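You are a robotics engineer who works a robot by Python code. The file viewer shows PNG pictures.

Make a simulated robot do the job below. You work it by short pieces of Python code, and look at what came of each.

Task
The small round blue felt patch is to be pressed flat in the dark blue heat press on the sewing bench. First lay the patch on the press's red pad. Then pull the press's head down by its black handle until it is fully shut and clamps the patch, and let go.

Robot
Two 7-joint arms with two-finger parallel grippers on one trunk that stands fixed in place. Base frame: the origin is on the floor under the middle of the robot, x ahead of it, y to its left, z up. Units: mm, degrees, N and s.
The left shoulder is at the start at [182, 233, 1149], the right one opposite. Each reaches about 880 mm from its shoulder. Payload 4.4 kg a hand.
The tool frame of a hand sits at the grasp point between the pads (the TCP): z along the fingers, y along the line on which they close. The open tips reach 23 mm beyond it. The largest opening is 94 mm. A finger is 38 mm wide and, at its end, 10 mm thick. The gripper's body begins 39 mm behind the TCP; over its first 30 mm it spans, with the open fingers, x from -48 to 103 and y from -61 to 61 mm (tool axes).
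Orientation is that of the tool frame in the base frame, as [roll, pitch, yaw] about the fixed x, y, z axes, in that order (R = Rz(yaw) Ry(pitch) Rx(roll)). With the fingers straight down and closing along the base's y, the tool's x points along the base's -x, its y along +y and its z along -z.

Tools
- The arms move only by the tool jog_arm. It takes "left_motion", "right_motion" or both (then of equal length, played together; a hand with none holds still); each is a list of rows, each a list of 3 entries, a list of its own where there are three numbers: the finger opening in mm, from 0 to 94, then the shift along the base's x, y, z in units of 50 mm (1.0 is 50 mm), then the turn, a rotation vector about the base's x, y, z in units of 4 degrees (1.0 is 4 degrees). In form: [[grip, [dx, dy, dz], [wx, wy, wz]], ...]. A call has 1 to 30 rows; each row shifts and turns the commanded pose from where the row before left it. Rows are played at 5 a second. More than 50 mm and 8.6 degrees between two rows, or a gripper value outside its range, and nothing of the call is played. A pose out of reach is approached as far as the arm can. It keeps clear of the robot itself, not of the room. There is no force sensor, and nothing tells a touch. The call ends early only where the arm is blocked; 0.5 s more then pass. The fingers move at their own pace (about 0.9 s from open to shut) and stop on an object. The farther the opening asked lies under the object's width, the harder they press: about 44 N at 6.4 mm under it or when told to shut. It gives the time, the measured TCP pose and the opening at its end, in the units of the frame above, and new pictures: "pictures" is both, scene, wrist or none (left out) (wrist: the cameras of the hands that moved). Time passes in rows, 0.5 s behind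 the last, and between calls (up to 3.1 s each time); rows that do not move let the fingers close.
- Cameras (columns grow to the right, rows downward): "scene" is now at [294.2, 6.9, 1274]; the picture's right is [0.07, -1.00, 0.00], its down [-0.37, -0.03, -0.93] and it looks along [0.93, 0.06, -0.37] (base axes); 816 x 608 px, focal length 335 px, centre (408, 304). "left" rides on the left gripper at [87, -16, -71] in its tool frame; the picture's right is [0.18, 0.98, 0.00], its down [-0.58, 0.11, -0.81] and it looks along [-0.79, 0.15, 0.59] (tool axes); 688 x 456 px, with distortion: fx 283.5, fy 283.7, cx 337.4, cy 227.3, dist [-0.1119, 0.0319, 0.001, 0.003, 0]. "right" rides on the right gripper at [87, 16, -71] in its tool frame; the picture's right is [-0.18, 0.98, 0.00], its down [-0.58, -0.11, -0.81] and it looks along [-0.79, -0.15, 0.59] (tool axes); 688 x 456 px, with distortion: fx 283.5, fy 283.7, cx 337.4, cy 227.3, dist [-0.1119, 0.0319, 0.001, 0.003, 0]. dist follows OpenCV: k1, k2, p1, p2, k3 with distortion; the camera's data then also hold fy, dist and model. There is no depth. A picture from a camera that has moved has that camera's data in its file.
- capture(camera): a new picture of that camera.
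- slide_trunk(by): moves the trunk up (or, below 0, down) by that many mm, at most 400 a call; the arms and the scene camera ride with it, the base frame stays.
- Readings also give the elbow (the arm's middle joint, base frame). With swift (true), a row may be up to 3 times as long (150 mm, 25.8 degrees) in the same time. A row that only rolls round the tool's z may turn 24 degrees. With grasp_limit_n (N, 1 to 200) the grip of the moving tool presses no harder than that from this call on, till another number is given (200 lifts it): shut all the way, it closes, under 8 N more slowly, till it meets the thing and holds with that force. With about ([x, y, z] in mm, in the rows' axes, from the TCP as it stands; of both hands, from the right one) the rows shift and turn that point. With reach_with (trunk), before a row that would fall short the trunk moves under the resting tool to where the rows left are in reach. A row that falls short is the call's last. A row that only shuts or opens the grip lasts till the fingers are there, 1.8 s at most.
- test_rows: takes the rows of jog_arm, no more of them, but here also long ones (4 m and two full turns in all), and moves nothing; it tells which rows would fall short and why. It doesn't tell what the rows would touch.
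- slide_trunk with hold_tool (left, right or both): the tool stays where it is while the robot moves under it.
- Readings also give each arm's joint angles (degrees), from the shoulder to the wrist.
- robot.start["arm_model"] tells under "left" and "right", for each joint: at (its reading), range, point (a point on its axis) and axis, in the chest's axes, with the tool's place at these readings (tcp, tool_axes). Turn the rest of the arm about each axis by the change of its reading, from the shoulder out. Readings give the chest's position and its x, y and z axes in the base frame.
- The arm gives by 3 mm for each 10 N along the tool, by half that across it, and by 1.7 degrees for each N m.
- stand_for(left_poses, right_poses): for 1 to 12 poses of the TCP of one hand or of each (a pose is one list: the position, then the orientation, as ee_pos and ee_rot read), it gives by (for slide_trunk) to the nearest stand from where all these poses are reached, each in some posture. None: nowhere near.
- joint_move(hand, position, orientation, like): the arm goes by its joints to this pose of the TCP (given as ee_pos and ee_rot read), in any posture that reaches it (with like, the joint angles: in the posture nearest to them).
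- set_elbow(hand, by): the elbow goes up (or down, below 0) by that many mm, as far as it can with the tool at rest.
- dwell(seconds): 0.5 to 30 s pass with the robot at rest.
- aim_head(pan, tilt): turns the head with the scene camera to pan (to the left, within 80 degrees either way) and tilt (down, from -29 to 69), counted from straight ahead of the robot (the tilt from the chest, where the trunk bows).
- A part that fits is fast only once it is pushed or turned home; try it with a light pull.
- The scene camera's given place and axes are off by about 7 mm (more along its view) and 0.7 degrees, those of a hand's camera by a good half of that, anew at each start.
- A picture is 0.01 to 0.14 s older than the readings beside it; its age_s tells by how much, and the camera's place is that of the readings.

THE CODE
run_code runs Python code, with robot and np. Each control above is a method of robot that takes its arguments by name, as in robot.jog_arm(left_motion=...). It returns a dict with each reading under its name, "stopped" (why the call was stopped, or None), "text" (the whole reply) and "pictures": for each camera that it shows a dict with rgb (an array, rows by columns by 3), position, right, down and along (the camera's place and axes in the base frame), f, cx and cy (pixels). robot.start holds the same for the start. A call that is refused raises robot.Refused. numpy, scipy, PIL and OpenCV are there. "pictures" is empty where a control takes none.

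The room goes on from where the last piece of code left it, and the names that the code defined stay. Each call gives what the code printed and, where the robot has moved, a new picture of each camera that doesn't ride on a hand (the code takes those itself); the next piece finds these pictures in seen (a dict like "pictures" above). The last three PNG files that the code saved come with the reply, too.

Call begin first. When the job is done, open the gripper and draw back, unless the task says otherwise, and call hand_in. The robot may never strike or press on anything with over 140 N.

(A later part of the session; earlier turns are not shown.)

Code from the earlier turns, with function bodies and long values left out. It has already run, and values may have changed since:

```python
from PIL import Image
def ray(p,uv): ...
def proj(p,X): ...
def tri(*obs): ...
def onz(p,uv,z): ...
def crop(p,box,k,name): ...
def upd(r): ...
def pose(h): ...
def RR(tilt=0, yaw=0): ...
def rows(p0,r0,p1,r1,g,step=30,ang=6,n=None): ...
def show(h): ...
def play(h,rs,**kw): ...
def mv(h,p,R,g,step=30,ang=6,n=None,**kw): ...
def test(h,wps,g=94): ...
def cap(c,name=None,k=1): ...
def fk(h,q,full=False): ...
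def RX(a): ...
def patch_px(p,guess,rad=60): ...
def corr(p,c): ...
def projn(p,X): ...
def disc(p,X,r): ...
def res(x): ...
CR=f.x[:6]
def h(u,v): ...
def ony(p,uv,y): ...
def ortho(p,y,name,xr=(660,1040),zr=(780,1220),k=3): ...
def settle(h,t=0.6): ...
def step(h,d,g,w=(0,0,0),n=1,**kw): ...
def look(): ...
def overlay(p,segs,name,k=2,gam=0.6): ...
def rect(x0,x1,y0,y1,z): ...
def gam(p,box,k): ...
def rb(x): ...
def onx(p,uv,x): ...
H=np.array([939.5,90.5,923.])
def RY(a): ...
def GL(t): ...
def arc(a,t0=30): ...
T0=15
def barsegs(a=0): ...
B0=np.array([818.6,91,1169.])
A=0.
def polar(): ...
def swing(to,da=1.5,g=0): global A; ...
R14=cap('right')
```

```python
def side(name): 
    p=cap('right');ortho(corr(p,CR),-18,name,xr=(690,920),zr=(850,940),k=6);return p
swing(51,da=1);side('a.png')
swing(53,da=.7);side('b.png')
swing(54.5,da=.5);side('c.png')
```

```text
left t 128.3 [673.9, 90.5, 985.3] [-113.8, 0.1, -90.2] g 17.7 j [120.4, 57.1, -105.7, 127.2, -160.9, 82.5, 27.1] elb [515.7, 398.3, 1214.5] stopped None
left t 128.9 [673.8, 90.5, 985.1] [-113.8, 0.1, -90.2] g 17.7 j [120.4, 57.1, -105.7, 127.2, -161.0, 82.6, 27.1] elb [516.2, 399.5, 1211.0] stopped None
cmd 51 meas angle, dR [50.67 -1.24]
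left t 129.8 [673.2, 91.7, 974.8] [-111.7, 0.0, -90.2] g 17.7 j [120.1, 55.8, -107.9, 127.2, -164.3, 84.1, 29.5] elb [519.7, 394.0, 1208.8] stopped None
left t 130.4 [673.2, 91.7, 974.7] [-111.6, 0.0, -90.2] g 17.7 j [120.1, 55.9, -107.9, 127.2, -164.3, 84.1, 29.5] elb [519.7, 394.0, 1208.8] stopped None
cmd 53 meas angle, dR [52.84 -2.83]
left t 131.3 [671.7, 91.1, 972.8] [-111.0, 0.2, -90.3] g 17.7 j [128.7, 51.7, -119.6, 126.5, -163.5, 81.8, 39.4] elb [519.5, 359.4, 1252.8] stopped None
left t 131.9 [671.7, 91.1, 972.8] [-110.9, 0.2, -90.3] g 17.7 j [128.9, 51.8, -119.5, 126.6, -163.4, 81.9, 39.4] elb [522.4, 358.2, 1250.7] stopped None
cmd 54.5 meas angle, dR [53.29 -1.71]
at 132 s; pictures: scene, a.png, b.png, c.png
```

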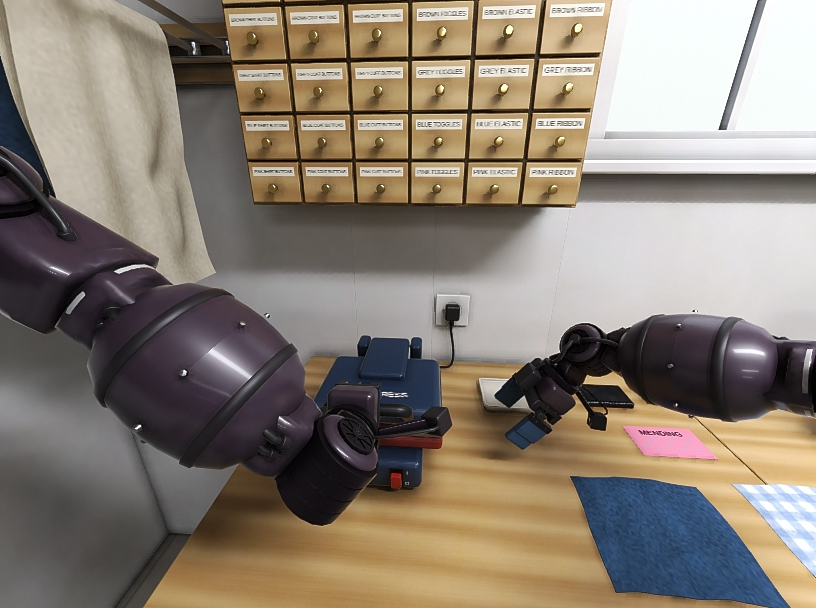

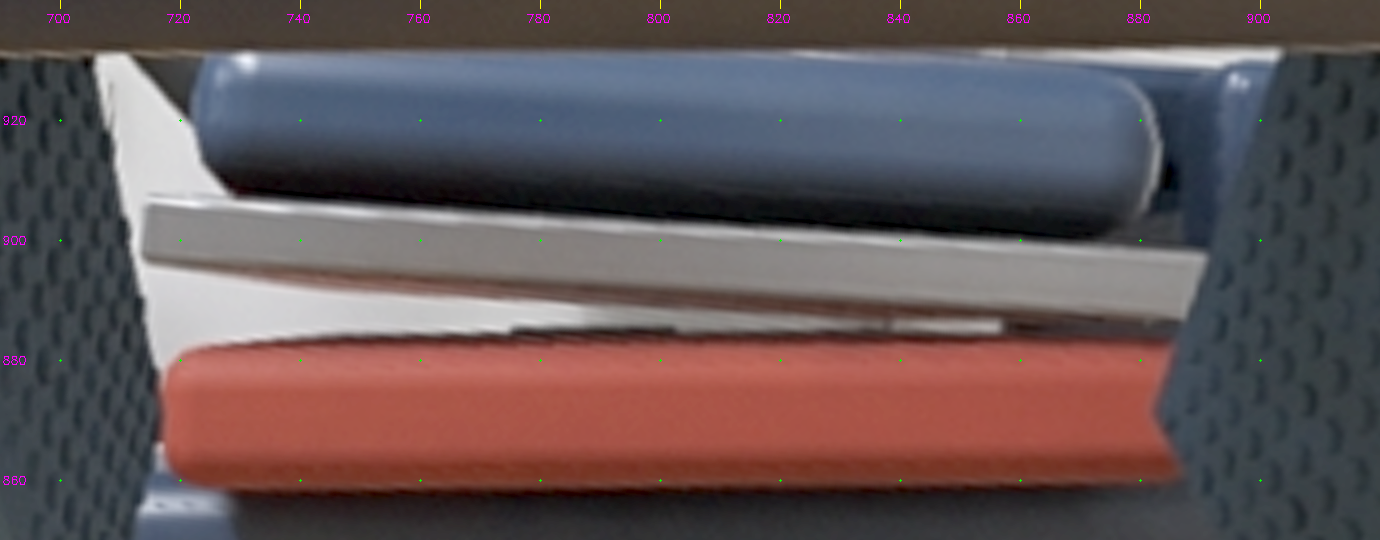

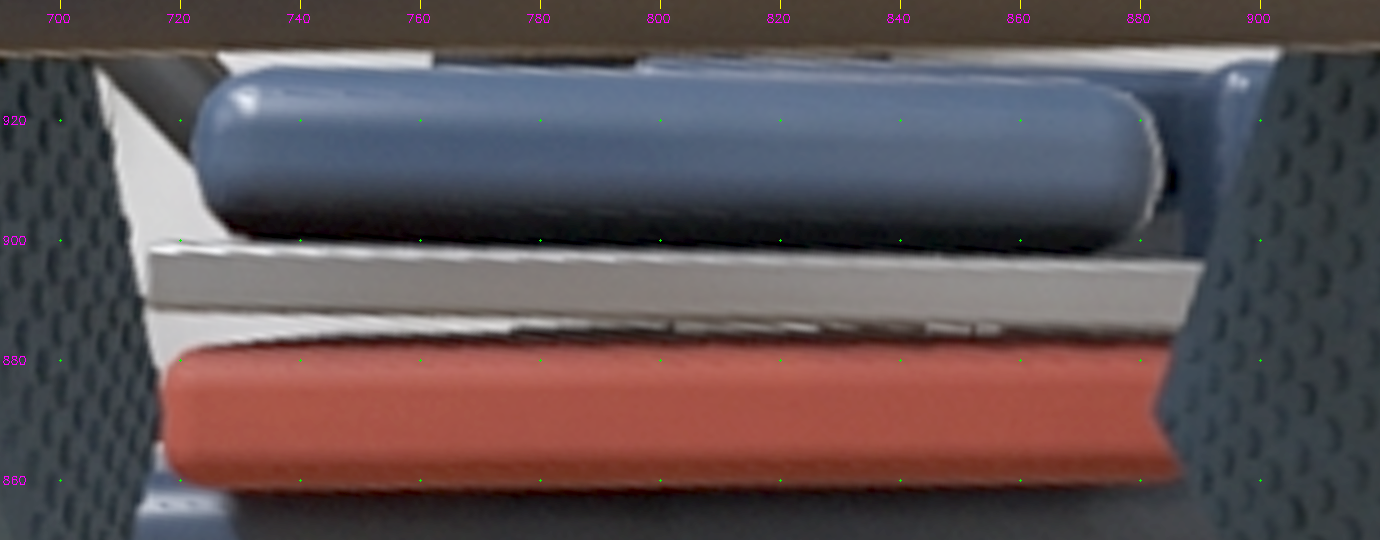

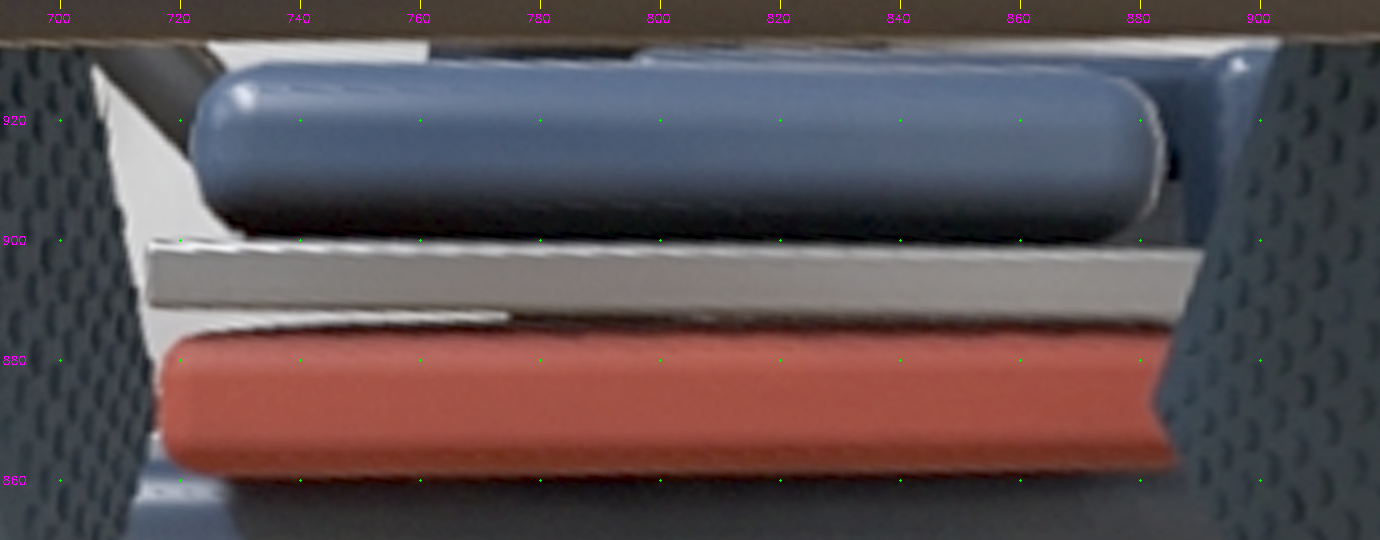

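```python
mv('right',(785,-100,881),RR(38,90),94,step=12);settle('right',1)
def side2(name):
    p=cap('right');q=corr(p,CR);print('cam',q['position']);ortho(q,-18,name,xr=(700,910),zr=(860,915),k=7);return p
Sa=side2('a.png')
swing(55.5,da=.34);Sb=side2('b.png')
```

```text
right t 133.4 [784.5, -99.8, 882.2] [-179.6, 38.0, -89.9] g 94.1 j [101.4, 53.1, -86.8, 74.5, -51.6, 50.1, 115.6] elb [522.2, -405.1, 1114.1] stopped None
right t 134.4 [784.6, -99.8, 882.4] [-179.6, 38.0, -89.8] g 94.1 j [101.4, 53.1, -86.8, 74.4, -51.6, 50.1, 115.5] elb [522.2, -405.1, 1114.1] stopped None
cam [ 769.03 -210.37  884.36]
left t 135.4 [671.9, 91.1, 972.7] [-109.4, 0.1, -90.4] g 17.7 j [133.9, 48.0, -126.7, 126.2, -163.6, 81.2, 46.3] elb [522.6, 332.7, 1276.9] stopped None
left t 136.0 [671.9, 91.1, 972.7] [-109.4, 0.1, -90.4] g 17.7 j [134.0, 48.1, -126.7, 126.3, -163.6, 81.3, 46.2] elb [522.6, 332.7, 1276.9] stopped None
cmd 55.5 meas angle, dR [53.31 -1.93]
cam [ 769.13 -210.87  884.86]
at 136 s; pictures: scene, a.png, b.png
```

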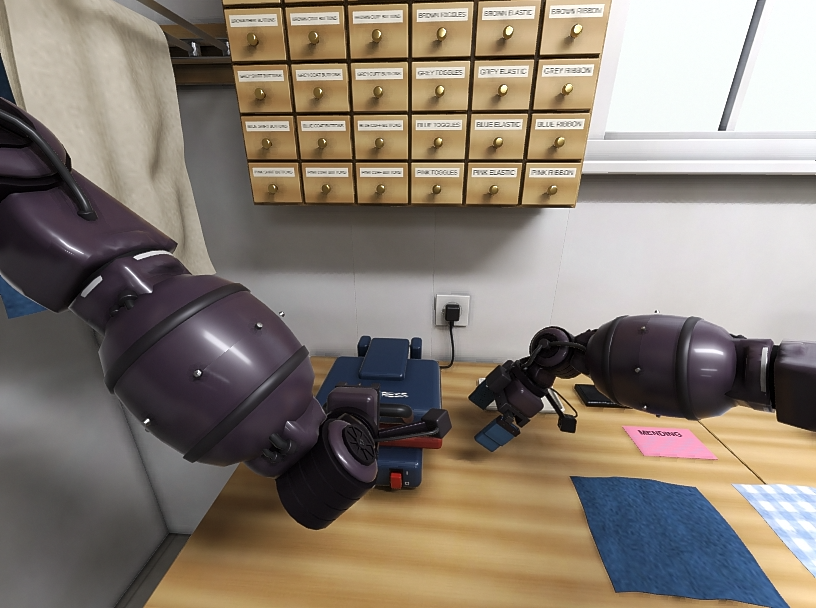

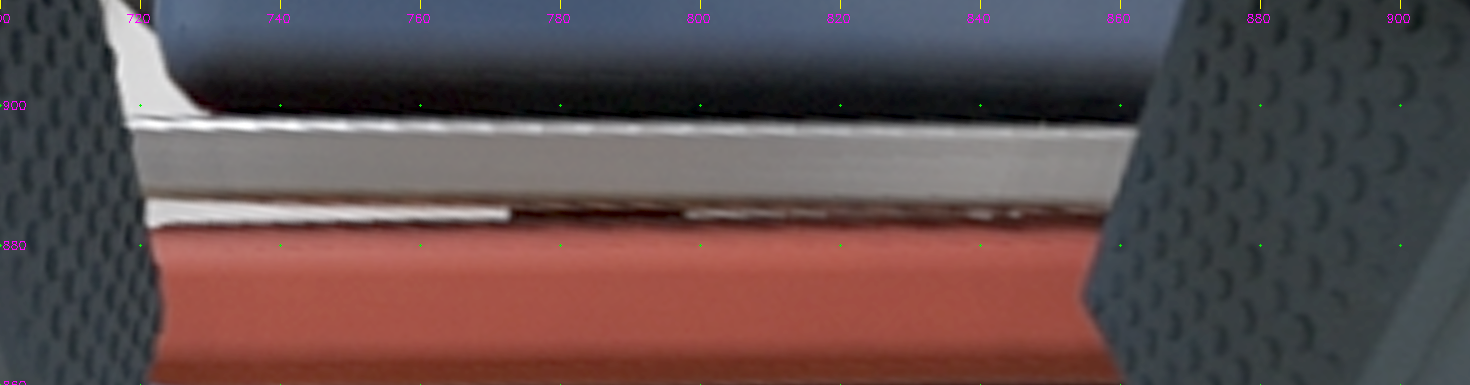

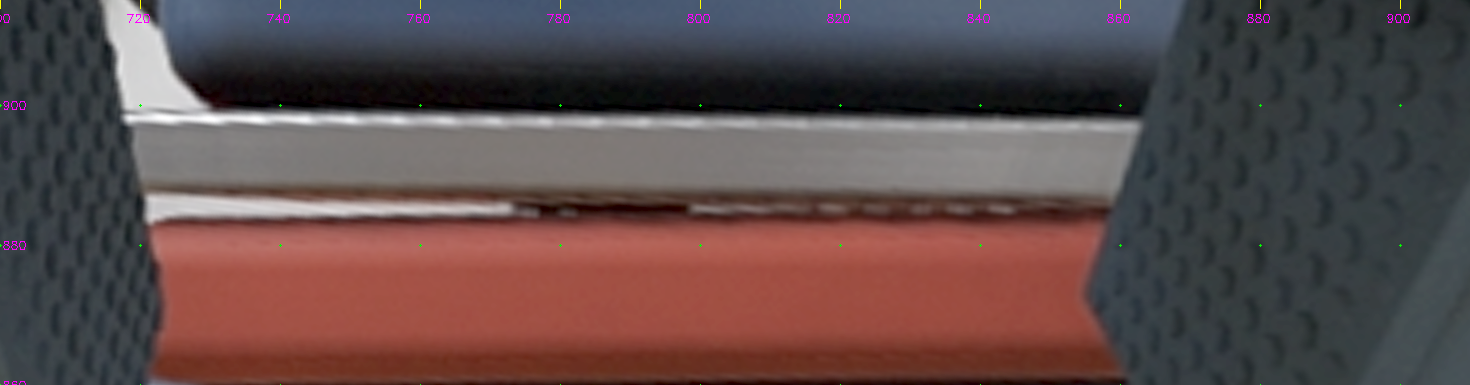

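```python
swing(54.0,da=.5)
play('left',[[g,[0,0,0],[0,0,0]] for g in (24,32,42,56)]);settle('left',2)
Sc=side2('a.png')
overlay(cap('left'),barsegs(53.3),'b.png')
```

```text
left t 137.0 [671.9, 91.1, 972.9] [-109.9, 0.1, -90.4] g 17.7 j [134.4, 48.4, -126.4, 126.5, -162.7, 81.0, 45.8] elb [523.9, 334.2, 1277.0] stopped None
left t 137.6 [671.9, 91.1, 972.9] [-109.9, 0.1, -90.3] g 17.7 j [134.3, 48.3, -126.4, 126.5, -162.7, 80.9, 45.9] elb [521.9, 333.5, 1279.0] stopped None
cmd 54.0 meas angle, dR [53.26 -1.89]
left t 139.1 [669.7, 92.6, 971.3] [-110.8, 0.1, -90.2] g 56.3 j [134.3, 48.6, -126.4, 126.7, -162.2, 80.4, 45.6] elb [521.8, 335.1, 1278.0] stopped None
left t 141.1 [669.8, 92.6, 970.8] [-111.0, 0.1, -90.2] g 56.3 j [134.2, 48.5, -126.4, 126.6, -162.2, 80.4, 45.7] elb [519.8, 333.6, 1277.0] stopped None
cam [ 769.34 -211.07  884.76]
at 141 s; pictures: scene, a.png, b.png
```

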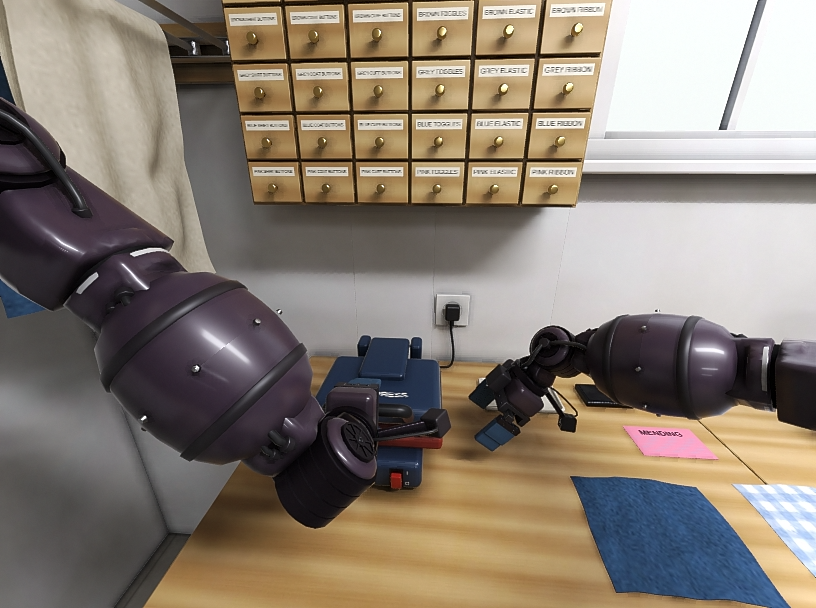

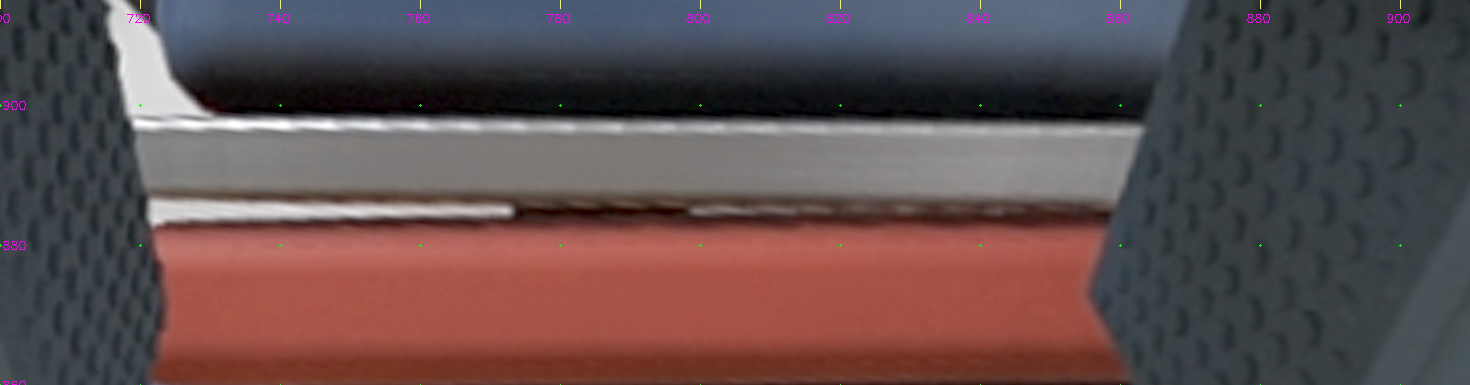

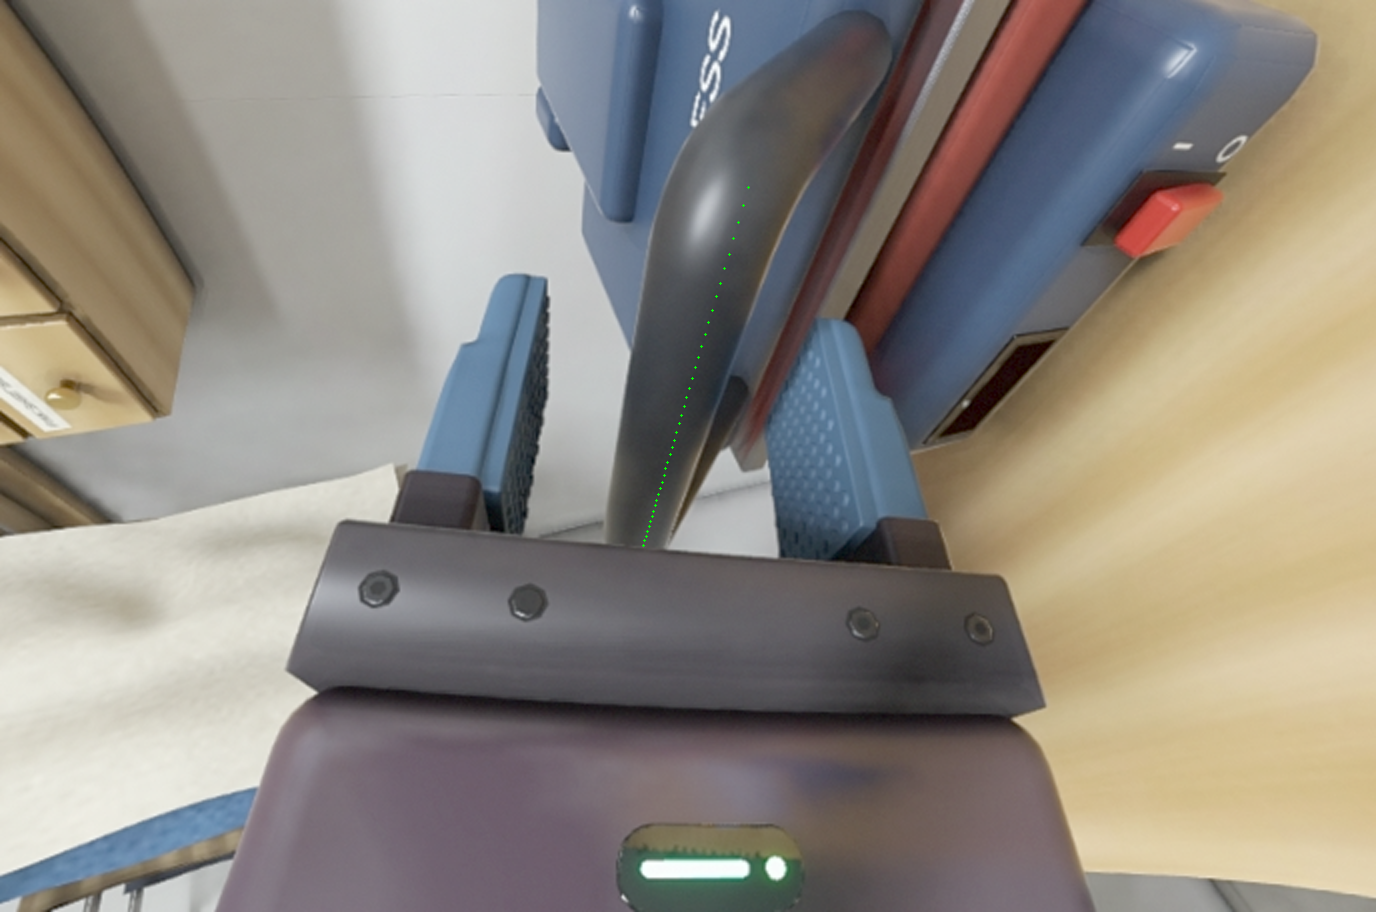

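```python
p0,Rl=pose('left');back=p0-65*Rl.apply([0,0,1])
test('left',[(back,Rl),(back+[-20,80,150],GL(40))],g=56)
mv('left',back,Rl,56,step=12)
mv('left',back+[-20,80,150],GL(40),94,step=20,ang=4)
mv('right',(790,-75,878),RR(38,90),94,step=10);settle('right')
strips=[]
for i in range(6):
    p=cap('right');q=corr(p,CR);print(q['position'])
    ortho(q,88,'t.png',xr=(720,880),zr=(872,896),k=8);strips.append(np.array(Image.open('t.png')))
    if i<5: step('right',(0,0,1.2),94);upd(robot.dwell(seconds=.6))
Image.fromarray(np.vstack(strips)).save('a.png')
```

```text
every row is in reach
left t 142.9 [608.7, 90.9, 993.2] [-111.0, 0.1, -90.2] g 56.3 j [137.1, 48.8, -125.1, 137.2, -159.1, 89.0, 47.9] elb [510.2, 331.6, 1299.0] stopped None
left t 145.9 [590.3, 174.9, 1144.2] [-140.1, -0.3, -90.1] g 94.1 j [150.0, 81.6, -105.9, 135.5, -104.2, 70.1, -1.7] elb [375.0, 496.6, 1338.0] stopped None
right t 147.0 [790.9, -73.9, 877.4] [179.6, 37.9, -90.2] g 94.1 j [101.8, 48.9, -87.2, 70.5, -51.2, 50.4, 116.0] elb [532.0, -376.2, 1102.8] stopped None
right t 147.6 [790.7, -73.7, 877.6] [179.7, 37.8, -90.2] g 94.1 j [101.8, 48.9, -87.2, 70.6, -51.2, 50.4, 116.0] elb [531.4, -377.9, 1108.3] stopped None
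[ 776.32 -184.37  880.95]
right t 148.8 [790.8, -73.9, 877.3] [179.7, 37.8, -90.2] g 94.1 j [101.8, 48.9, -87.2, 70.5, -51.2, 50.4, 116.0] elb [529.8, -377.3, 1104.9] stopped None
[ 776.32 -184.47  880.75]
right t 149.8 [792.3, -74.5, 879.1] [179.7, 37.8, -90.2] g 94.1 j [101.9, 49.0, -87.2, 70.6, -51.2, 50.4, 116.1] elb [530.5, -378.8, 1104.7] stopped None
[ 777.43 -184.07  881.85]
right t 150.9 [791.2, -74.0, 880.9] [179.7, 38.0, -90.1] g 94.1 j [102.1, 49.1, -87.2, 70.7, -51.1, 50.5, 116.2] elb [531.1, -380.5, 1110.3] stopped None
[ 775.62 -185.17  883.55]
right t 151.9 [791.6, -72.6, 882.7] [179.7, 38.0, -90.3] g 94.1 j [102.2, 49.0, -87.2, 70.8, -51.2, 50.5, 116.3] elb [529.7, -381.6, 1111.2] stopped None
[ 777.03 -182.77  885.35]
right t 153.0 [791.3, -73.8, 882.5] [179.7, 38.0, -90.3] g 94.1 j [102.3, 49.1, -87.2, 70.9, -51.2, 50.6, 116.4] elb [531.6, -378.2, 1109.6] stopped None
[ 776.43 -183.97  885.95]
at 154 s; pictures: scene, t.png, a.png
```

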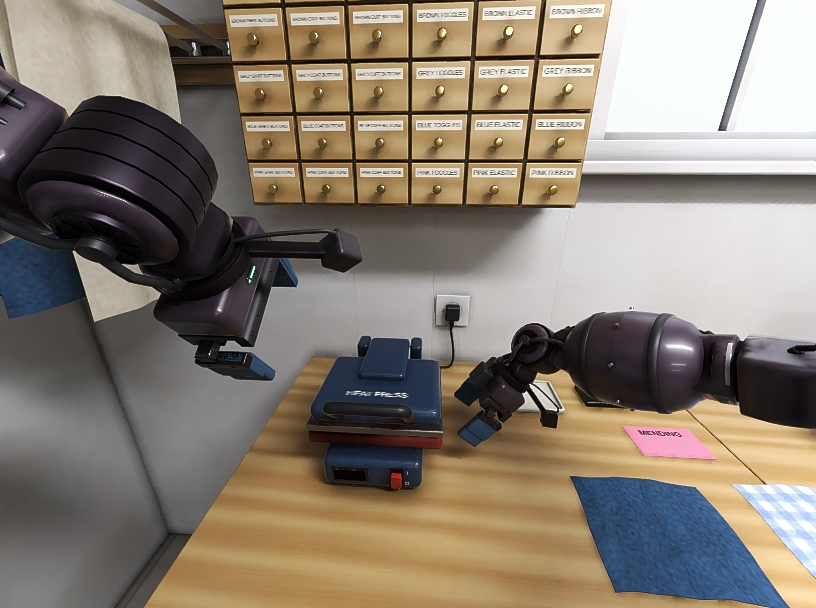

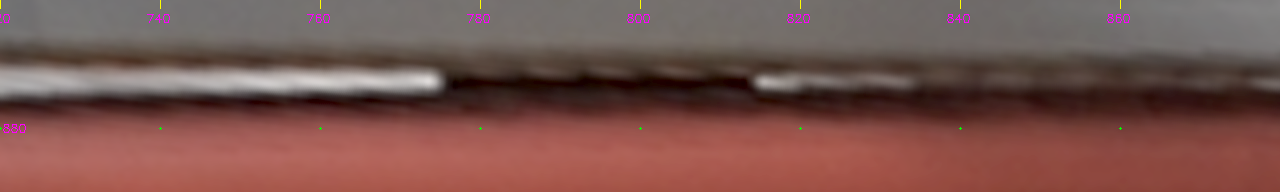

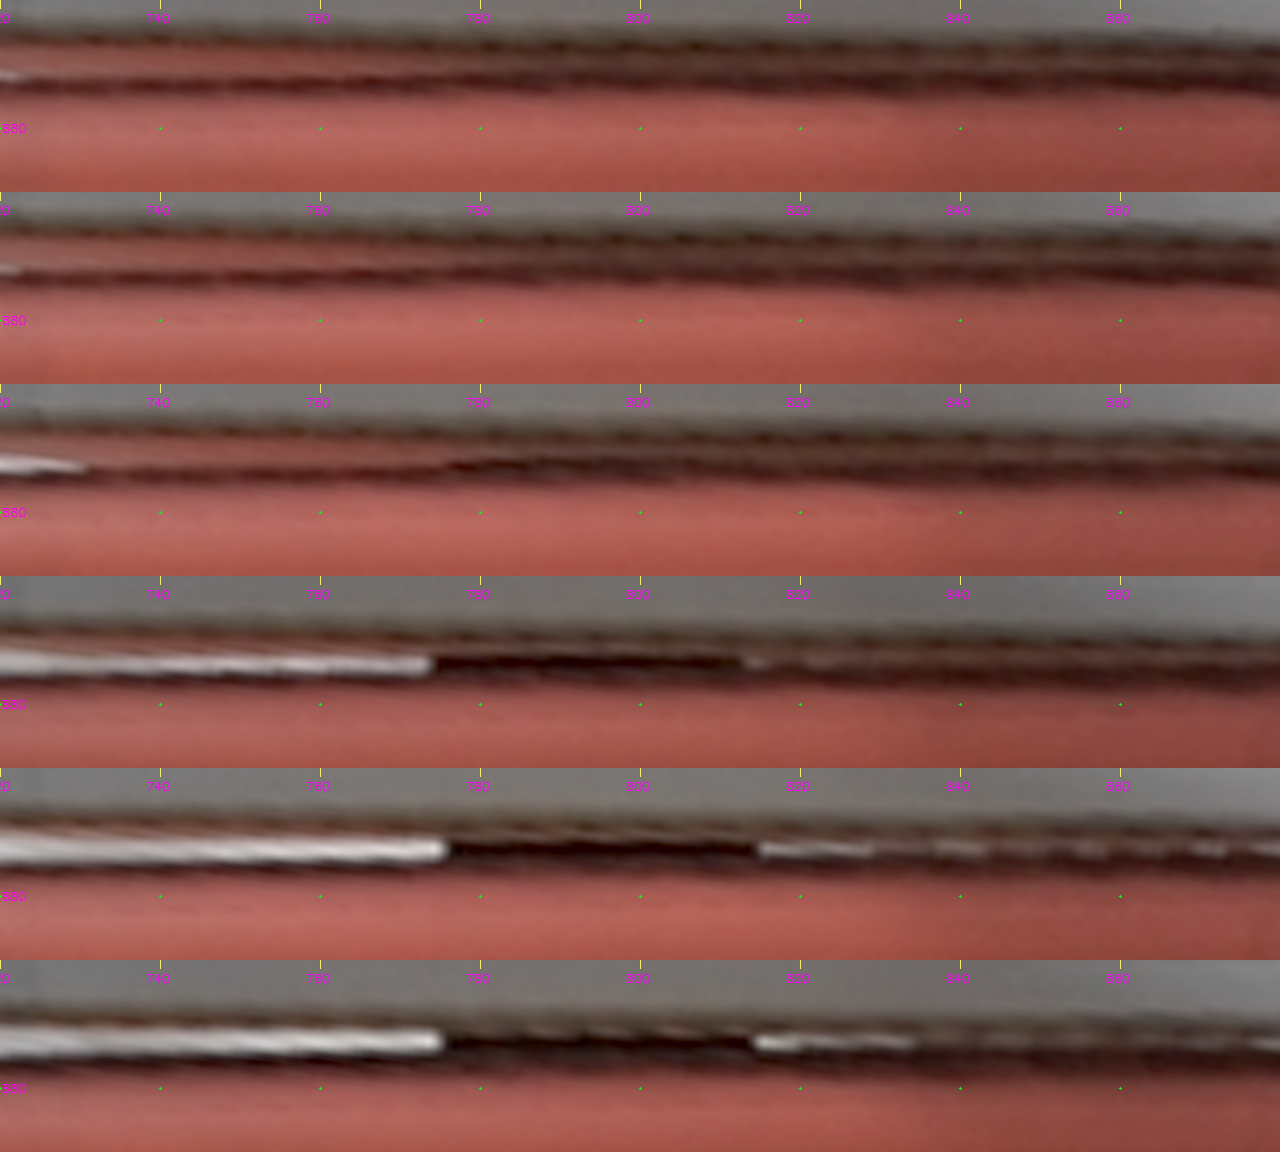

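```python
mv('right',(780,-150,900),RR(38,90),94,step=15)
mv('right',(720,-260,1020),RR(25,90),94,step=25)
settle('right',5);show('left')
p=cap('scene');crop(p,(280,280,600,510),4,'a.png');cap('right','b.png',2)
```

```text
right t 155.1 [778.1, -151.9, 901.1] [-179.8, 37.9, -89.9] g 94.1 j [100.5, 59.2, -85.6, 76.9, -49.9, 53.0, 112.5] elb [501.4, -434.7, 1123.3] stopped None
right t 157.7 [721.3, -257.1, 1021.7] [-179.9, 25.6, -90.1] g 94.1 j [112.1, 78.1, -87.9, 92.1, -56.1, 67.0, 121.2] elb [431.3, -506.1, 1211.5] stopped None
right t 162.7 [721.5, -257.2, 1021.5] [-179.9, 25.6, -90.1] g 94.1 j [112.1, 78.1, -87.9, 92.1, -56.0, 67.0, 121.2] elb [431.3, -506.1, 1211.5] stopped None
left t 162.7 [590.3, 175.2, 1144.2] [-139.9, -0.3, -90.0] g 94.1 j [150.0, 81.7, -105.8, 135.5, -104.2, 70.1, -1.8] elb [375.0, 496.6, 1338.0] stopped None
at 163 s; pictures: scene, a.png, b.png
```

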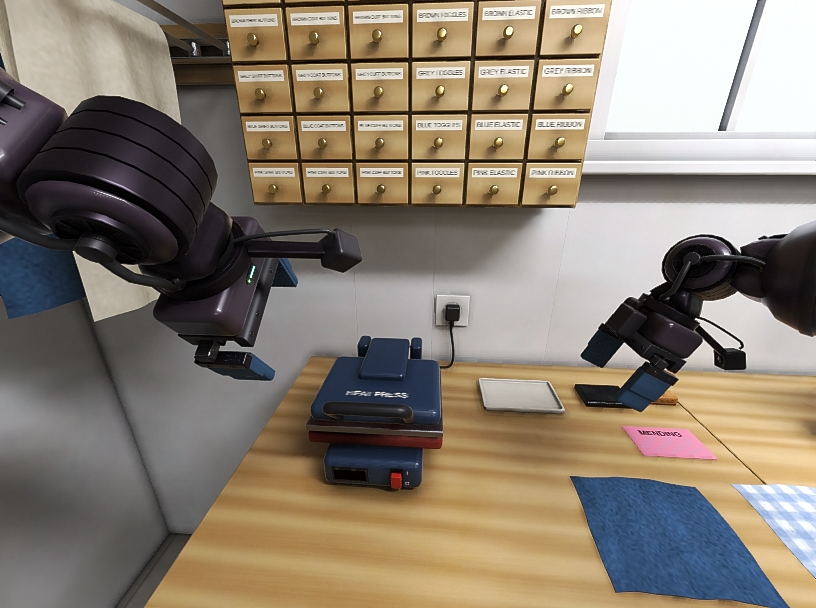

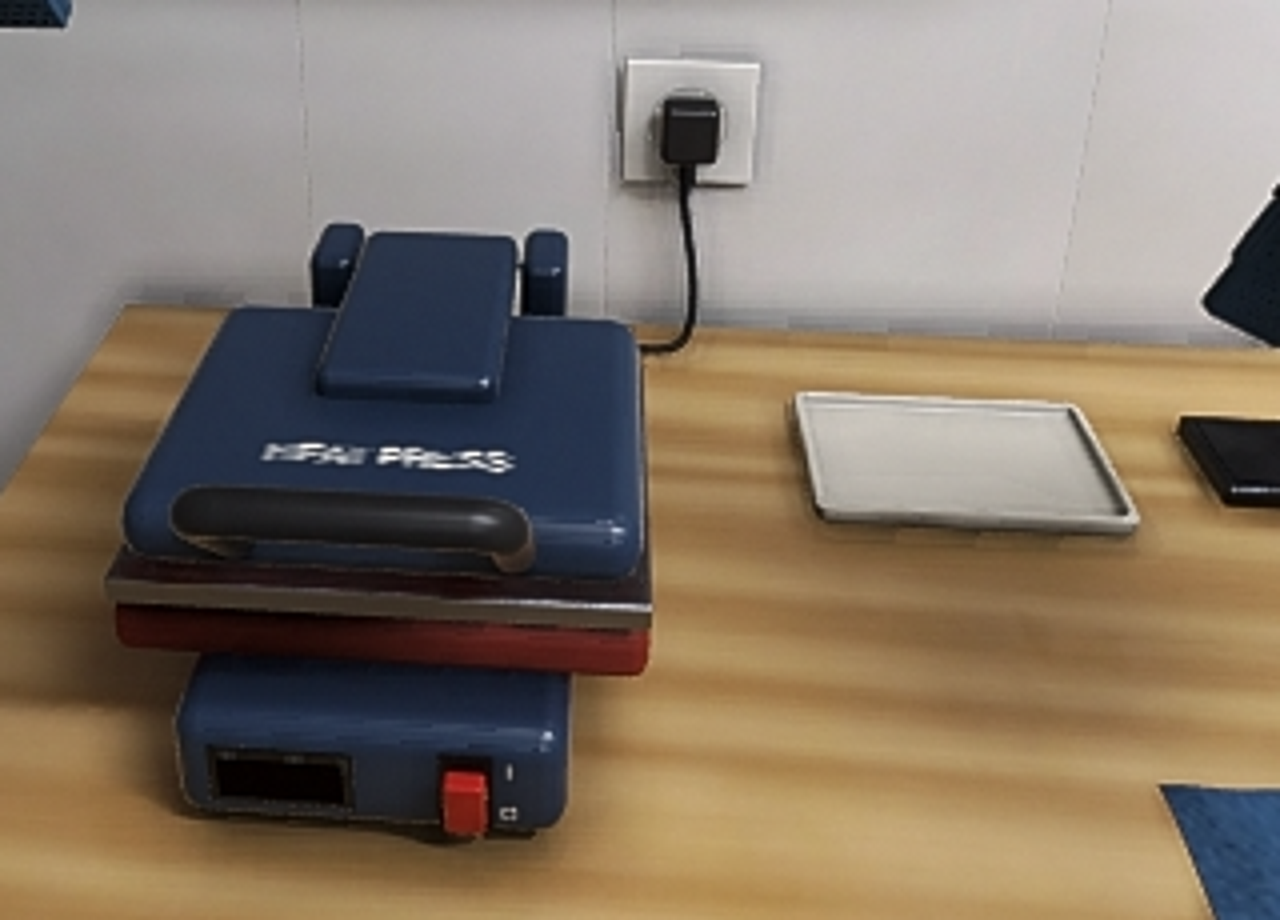

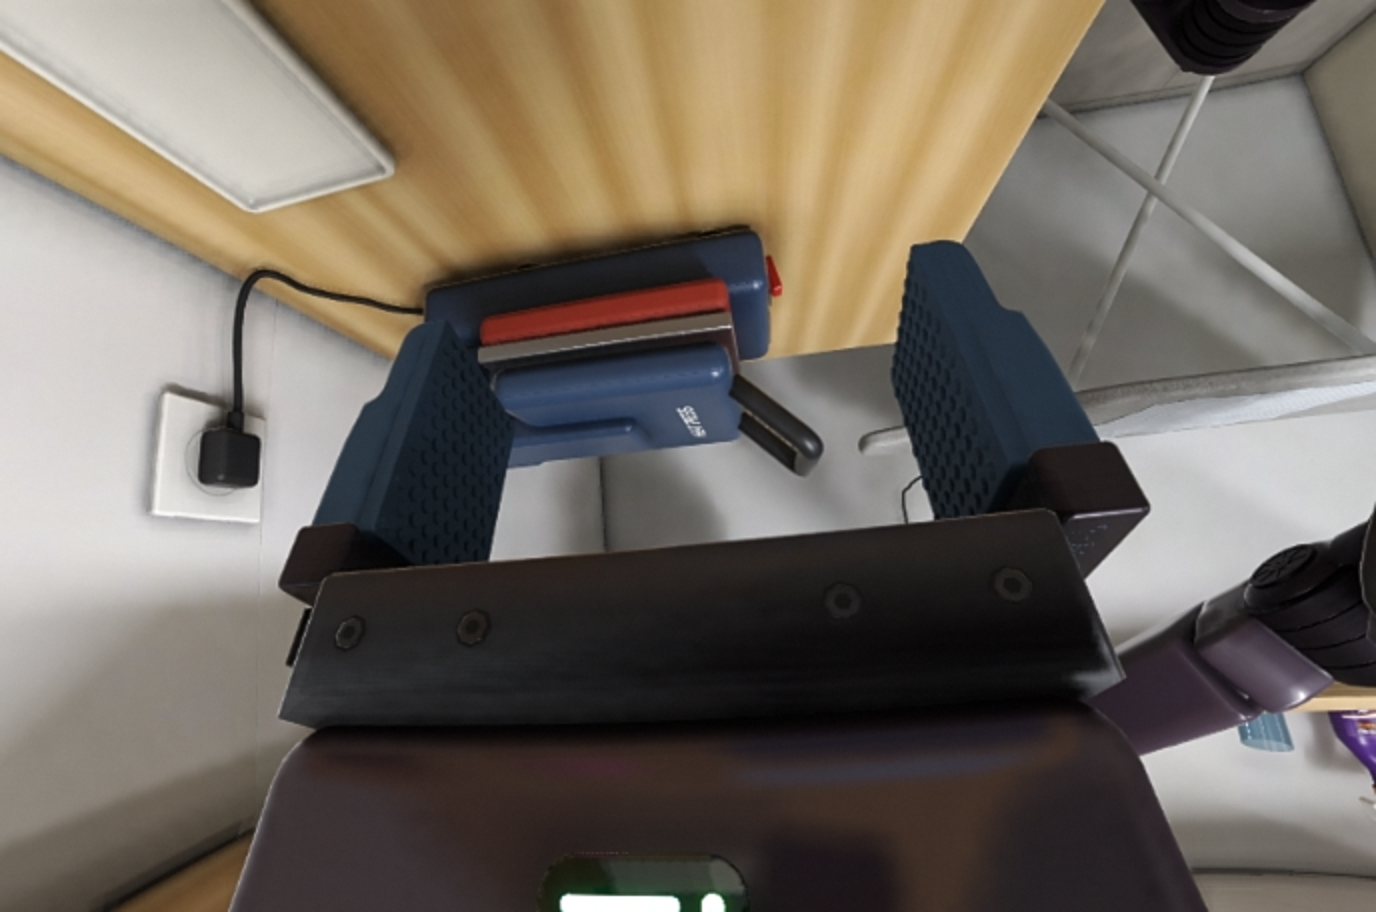

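Request:
hand_in()

```text
Handed in.
```

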